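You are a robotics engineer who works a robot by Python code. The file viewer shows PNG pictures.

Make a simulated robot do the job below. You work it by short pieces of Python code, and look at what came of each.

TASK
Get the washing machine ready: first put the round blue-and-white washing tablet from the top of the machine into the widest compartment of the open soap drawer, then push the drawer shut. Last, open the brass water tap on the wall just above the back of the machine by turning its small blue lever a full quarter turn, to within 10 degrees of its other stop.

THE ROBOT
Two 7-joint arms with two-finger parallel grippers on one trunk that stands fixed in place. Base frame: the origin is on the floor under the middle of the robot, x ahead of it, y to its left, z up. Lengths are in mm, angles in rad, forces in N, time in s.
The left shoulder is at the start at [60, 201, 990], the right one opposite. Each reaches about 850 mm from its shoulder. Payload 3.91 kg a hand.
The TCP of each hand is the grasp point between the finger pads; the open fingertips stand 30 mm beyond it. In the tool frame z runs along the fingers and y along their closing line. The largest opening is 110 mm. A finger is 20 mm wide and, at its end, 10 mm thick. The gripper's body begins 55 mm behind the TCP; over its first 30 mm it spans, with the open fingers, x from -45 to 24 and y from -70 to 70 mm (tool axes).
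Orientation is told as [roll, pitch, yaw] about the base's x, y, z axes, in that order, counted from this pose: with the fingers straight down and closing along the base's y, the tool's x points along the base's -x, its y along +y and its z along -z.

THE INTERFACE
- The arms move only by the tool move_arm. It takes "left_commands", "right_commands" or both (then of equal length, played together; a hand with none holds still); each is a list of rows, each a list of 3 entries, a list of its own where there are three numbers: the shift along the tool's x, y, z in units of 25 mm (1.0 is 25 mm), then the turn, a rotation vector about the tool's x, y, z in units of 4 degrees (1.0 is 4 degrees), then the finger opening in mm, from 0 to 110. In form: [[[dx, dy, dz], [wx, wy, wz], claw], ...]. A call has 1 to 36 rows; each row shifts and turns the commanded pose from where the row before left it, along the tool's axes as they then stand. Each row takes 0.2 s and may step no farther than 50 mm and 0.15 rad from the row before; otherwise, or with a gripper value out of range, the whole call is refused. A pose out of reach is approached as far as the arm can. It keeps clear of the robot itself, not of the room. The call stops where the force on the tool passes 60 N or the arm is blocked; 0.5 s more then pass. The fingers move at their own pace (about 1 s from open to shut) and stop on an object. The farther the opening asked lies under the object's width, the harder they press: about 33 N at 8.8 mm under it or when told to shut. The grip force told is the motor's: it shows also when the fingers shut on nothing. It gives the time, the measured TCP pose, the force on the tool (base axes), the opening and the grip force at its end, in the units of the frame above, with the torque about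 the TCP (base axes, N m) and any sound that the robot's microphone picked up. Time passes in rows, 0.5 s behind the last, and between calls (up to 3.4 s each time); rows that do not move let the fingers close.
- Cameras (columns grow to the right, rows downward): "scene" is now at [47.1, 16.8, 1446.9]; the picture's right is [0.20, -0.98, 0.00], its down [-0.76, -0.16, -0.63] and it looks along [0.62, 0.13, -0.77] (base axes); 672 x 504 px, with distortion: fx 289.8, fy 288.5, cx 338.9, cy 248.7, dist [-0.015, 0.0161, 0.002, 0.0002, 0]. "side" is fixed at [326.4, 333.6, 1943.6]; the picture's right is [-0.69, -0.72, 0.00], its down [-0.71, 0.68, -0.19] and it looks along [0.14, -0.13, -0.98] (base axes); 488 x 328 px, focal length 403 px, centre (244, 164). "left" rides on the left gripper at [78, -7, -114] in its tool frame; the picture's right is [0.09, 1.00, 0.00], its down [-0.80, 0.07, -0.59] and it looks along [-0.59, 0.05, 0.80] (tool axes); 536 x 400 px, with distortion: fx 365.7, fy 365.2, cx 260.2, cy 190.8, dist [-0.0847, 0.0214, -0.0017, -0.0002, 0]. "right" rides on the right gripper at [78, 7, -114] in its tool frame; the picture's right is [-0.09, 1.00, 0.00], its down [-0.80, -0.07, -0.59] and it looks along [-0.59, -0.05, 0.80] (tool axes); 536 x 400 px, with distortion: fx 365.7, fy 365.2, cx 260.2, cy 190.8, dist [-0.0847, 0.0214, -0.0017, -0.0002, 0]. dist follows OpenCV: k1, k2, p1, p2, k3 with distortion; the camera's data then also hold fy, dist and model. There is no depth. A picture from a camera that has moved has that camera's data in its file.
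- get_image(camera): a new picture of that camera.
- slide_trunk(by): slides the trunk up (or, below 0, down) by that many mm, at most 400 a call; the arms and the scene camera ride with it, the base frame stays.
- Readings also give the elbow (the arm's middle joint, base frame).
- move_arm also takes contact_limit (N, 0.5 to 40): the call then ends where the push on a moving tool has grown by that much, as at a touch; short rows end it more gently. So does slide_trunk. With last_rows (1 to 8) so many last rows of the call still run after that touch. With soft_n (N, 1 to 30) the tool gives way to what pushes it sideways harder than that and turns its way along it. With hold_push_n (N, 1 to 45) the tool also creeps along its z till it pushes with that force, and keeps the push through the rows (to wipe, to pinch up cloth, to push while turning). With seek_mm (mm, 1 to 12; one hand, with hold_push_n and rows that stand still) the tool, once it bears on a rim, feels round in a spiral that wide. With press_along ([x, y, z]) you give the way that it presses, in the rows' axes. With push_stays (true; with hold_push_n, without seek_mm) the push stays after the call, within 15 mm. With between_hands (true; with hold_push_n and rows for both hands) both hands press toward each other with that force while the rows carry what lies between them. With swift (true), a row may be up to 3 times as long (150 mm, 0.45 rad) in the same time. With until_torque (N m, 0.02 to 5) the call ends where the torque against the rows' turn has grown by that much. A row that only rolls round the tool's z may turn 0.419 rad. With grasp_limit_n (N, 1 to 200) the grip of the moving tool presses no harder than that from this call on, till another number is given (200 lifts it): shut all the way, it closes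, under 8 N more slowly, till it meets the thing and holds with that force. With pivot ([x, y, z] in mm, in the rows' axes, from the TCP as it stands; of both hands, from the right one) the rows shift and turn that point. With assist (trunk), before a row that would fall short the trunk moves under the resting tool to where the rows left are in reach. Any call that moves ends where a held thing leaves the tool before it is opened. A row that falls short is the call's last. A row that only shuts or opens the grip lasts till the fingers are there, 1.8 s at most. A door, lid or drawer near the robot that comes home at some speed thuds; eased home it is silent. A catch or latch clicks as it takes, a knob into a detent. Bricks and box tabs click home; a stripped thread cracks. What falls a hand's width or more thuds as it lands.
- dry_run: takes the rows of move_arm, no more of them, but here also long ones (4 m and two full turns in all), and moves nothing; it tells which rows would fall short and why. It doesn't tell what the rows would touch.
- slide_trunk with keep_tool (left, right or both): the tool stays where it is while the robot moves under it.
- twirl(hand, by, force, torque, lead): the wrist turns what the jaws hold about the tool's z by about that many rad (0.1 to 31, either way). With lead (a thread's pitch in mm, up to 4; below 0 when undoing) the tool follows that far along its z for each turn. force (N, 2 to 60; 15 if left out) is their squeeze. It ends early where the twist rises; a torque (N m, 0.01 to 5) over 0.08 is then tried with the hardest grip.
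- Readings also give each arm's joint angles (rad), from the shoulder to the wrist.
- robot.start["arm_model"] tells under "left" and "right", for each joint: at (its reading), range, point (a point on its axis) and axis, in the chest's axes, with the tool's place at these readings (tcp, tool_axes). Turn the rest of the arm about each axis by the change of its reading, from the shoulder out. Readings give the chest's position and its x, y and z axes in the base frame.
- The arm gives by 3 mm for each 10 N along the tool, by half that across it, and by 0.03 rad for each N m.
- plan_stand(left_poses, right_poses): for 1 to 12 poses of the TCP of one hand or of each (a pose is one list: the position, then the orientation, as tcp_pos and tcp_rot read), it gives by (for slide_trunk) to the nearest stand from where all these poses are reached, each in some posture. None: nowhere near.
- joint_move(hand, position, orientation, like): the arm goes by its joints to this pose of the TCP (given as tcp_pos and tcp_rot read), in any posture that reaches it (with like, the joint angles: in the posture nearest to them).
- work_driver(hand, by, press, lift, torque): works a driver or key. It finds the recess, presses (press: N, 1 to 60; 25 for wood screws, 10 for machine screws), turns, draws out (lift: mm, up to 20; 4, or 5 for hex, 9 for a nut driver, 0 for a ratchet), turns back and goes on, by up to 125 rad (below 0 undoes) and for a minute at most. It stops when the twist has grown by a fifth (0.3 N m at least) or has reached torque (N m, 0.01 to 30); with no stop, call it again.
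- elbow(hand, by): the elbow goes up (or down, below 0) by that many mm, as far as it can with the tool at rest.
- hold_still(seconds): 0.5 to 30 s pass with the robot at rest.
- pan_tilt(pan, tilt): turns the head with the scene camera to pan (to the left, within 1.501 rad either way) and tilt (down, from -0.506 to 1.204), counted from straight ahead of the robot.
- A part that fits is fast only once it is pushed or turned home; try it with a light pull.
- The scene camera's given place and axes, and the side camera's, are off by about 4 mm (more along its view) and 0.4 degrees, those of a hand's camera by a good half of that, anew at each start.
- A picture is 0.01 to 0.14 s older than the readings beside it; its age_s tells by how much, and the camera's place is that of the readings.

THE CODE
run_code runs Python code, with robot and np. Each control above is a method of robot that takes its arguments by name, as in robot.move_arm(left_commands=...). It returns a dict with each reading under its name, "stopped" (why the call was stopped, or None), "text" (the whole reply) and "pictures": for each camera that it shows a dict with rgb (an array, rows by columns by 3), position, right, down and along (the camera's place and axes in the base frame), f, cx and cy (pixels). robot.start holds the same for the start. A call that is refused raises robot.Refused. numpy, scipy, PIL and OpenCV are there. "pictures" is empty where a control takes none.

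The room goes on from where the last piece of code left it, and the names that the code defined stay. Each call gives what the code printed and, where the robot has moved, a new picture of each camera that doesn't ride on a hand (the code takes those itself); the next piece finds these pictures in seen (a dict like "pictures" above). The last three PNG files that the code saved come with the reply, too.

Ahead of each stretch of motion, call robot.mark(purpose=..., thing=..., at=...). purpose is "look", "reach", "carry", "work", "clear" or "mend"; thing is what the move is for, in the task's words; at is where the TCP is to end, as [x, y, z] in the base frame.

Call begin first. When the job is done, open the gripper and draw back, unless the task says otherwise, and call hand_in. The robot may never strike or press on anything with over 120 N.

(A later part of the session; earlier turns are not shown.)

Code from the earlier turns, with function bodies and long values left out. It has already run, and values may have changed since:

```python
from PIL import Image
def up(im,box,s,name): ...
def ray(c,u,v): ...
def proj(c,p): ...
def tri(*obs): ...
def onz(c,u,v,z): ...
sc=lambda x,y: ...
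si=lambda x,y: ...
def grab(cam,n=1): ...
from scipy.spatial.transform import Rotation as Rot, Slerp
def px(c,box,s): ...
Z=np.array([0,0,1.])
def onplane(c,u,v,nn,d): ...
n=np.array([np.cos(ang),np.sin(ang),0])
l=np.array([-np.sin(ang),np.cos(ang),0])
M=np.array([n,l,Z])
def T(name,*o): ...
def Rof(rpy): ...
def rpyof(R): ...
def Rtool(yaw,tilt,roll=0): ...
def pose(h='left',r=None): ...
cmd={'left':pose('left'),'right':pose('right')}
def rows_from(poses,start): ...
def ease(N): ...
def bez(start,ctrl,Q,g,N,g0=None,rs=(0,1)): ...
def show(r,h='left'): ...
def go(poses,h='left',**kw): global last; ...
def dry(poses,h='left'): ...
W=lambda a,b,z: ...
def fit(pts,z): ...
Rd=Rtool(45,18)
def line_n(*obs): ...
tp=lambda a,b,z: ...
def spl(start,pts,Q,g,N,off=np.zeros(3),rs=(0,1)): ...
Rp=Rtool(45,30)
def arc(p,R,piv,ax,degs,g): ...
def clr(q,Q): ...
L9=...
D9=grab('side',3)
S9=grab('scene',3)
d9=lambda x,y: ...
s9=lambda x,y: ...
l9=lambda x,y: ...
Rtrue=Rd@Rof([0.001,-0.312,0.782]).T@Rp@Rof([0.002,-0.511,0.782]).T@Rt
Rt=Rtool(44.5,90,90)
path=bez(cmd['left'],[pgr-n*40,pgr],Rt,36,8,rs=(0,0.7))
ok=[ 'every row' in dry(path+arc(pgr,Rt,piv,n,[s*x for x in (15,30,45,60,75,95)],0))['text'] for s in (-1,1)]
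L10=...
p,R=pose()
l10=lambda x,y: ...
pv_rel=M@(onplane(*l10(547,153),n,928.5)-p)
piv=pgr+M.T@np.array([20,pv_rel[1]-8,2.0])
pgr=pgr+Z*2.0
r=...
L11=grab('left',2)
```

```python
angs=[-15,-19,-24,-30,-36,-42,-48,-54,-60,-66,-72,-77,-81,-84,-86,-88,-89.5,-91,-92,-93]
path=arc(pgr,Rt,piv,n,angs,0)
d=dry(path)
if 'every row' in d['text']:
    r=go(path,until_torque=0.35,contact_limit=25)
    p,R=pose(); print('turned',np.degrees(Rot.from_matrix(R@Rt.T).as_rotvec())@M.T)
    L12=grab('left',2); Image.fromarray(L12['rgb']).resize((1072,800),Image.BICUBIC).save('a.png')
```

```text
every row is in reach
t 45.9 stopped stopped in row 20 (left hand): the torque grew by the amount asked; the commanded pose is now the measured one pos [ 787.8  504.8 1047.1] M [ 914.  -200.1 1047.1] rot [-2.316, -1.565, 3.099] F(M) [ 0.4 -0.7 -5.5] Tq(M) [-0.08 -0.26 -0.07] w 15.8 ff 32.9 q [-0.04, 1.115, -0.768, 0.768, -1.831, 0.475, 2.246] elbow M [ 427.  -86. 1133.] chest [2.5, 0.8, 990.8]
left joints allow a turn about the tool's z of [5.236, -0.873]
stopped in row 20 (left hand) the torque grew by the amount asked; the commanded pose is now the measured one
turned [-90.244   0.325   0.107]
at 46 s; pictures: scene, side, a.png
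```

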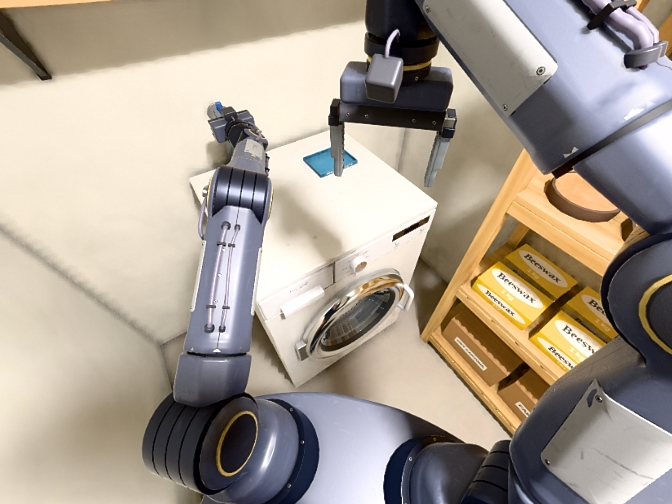

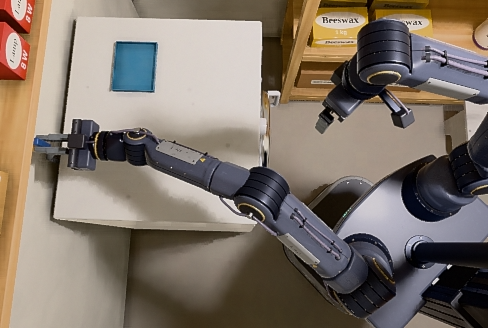

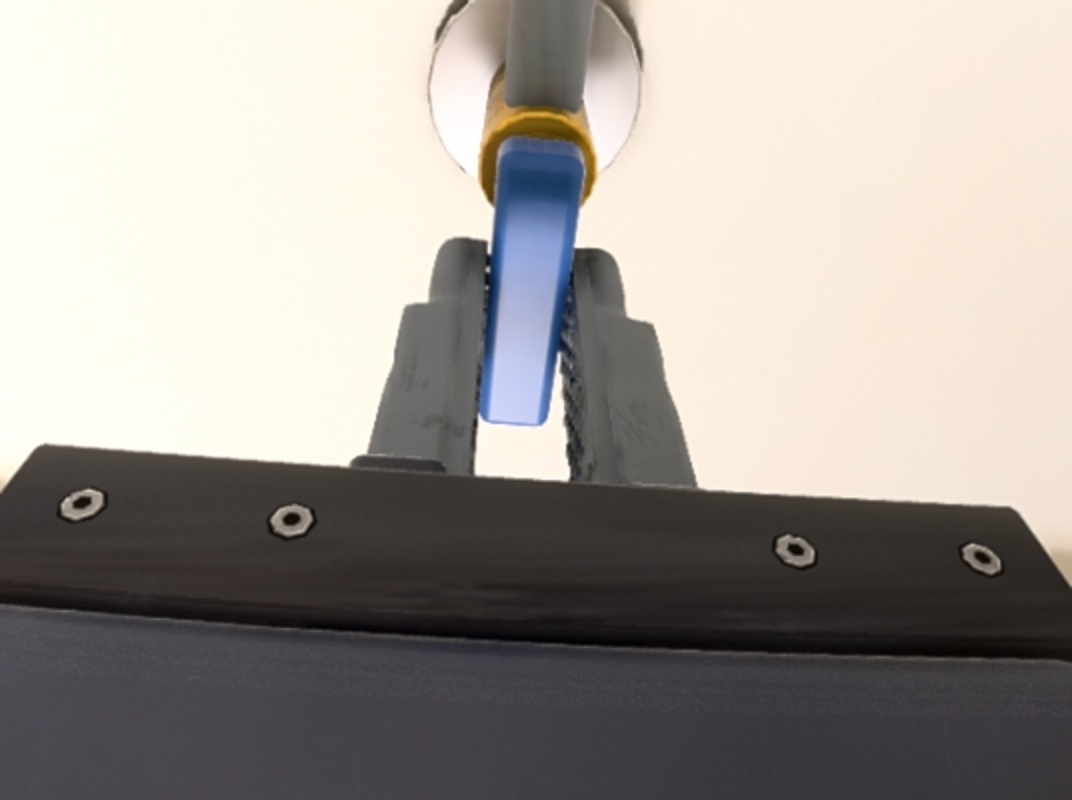

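```python
p,R=cmd['left']; end=p-n*170+l*70+Z*15
path=[(p,R,50)]+bez((p,R),[p-n*100,end],R,80,9)
d=dry(path)
if 'every row' in d['text']:
    robot.mark(purpose='clear',thing='blue lever of the water tap',at=list(map(float,end)))
    r=go(path)
    L13=grab('left',2); Image.fromarray(L13['rgb']).resize((1072,800),Image.BICUBIC).save('a.png')
    up(grab('scene',2)['rgb'],(170,80,450,400),3,'b.png'); up(grab('side',2)['rgb'],(0,0,340,260),3,'c.png')
    im=L13['rgb'].astype(int); m=((im[...,2]-im[...,0]>45)&(im[...,2]>110)).astype(np.uint8); m[220:]=0
    vv,uu=np.nonzero(m); q=np.array([M@onplane(L13,u,v,n,930) for u,v in zip(uu,vv)])[:,1:]
    e=np.linalg.svd(q-q.mean(0),full_matrices=False)[2][0]; print('lever from vertical, deg',np.degrees(np.arctan(e[0]/e[1])),q.mean(0))
```

```text
every row is in reach
t 49.2 stopped None pos [ 616.3  432.7 1061.5] M [ 741.8 -129.8 1061.5] rot [-2.489, -1.568, -3.01] F(M) [-0.   0.3 -0.3] Tq(M) [ 0.01 -0.01 -0.03] w 79.9 ff 0.0 q [-0.483, 0.707, -0.894, 1.721, -2.353, 0.799, 2.751] elbow M [ 316.  -43. 1264.] chest [2.4, 0.8, 991.1]
left joints allow a turn about the tool's z of [6.283, -0.524]
lever from vertical, deg -0.9621713584364042 [-198.916 1053.474]
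at 49 s; pictures: scene, side, a.png, b.png, c.png
```

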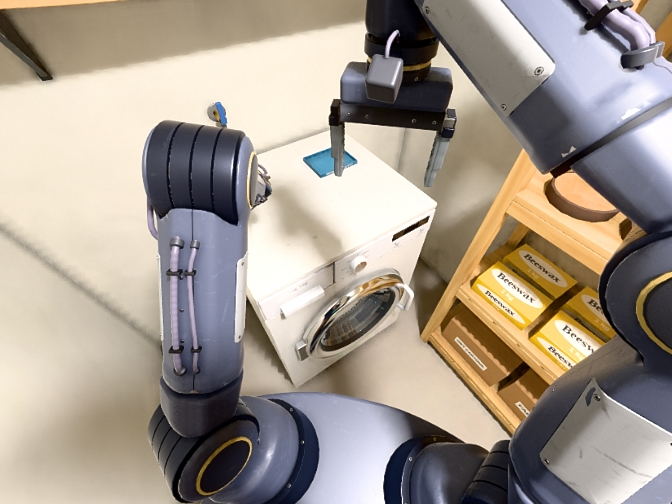

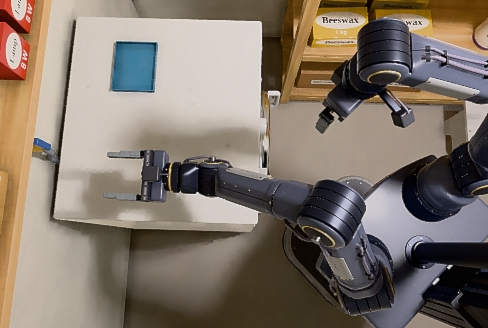

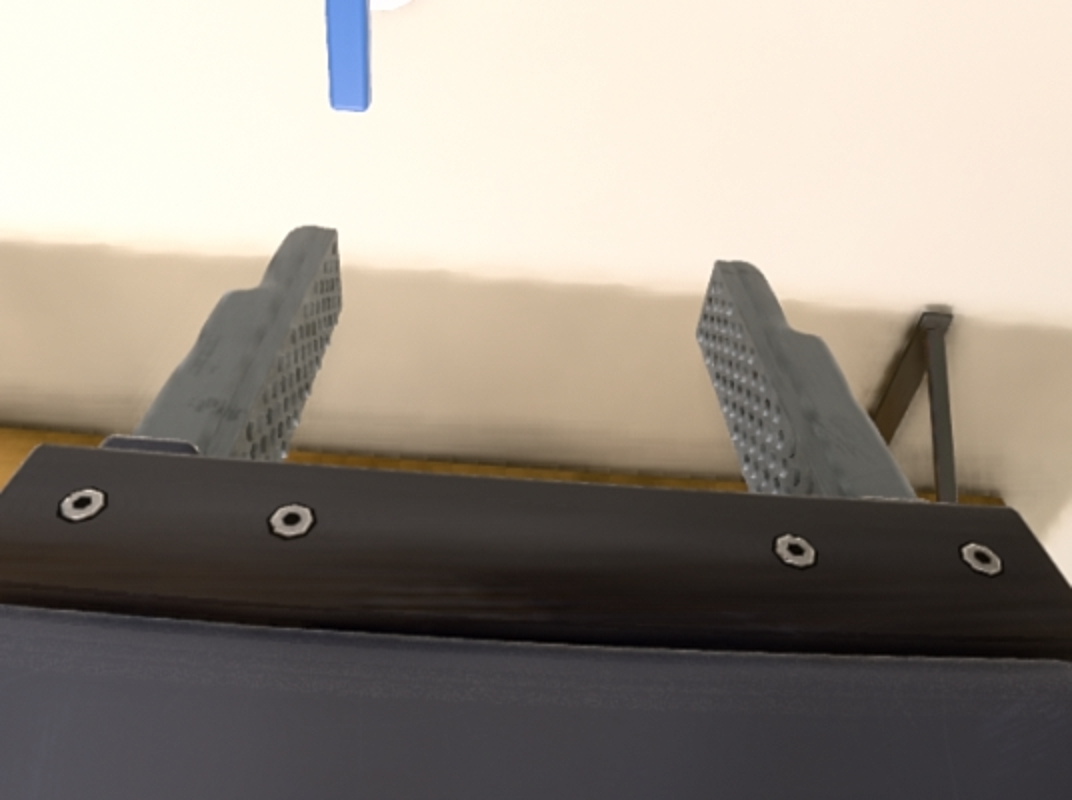

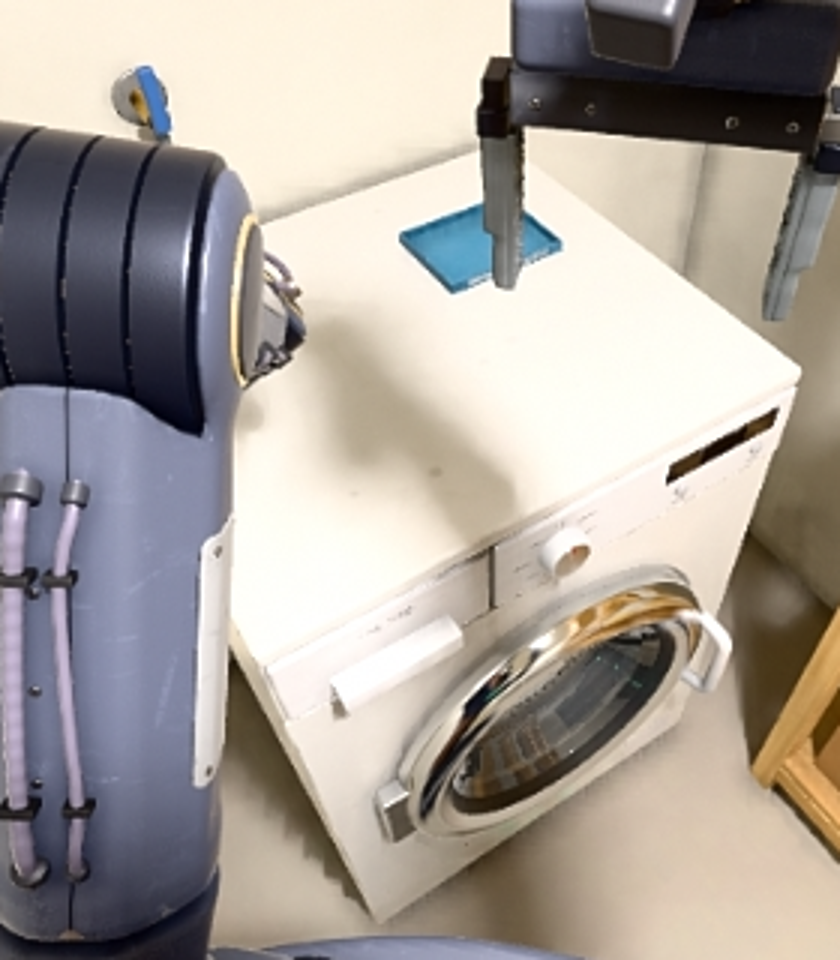

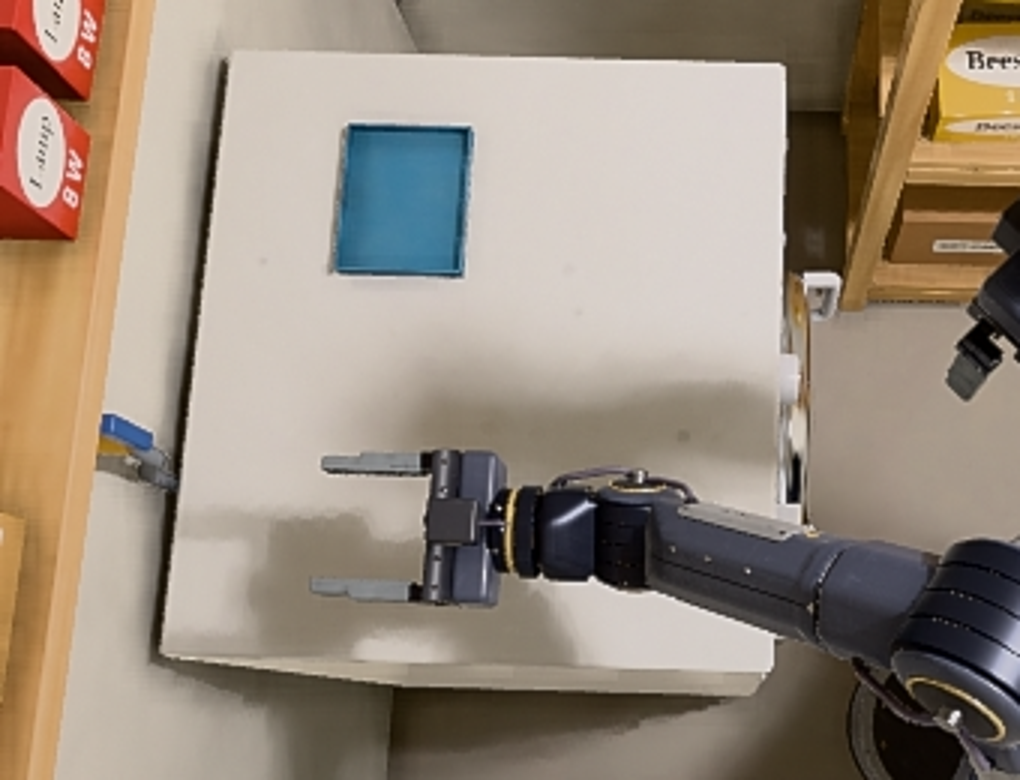

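Request:
hand_in()

```text
Handed in.
```

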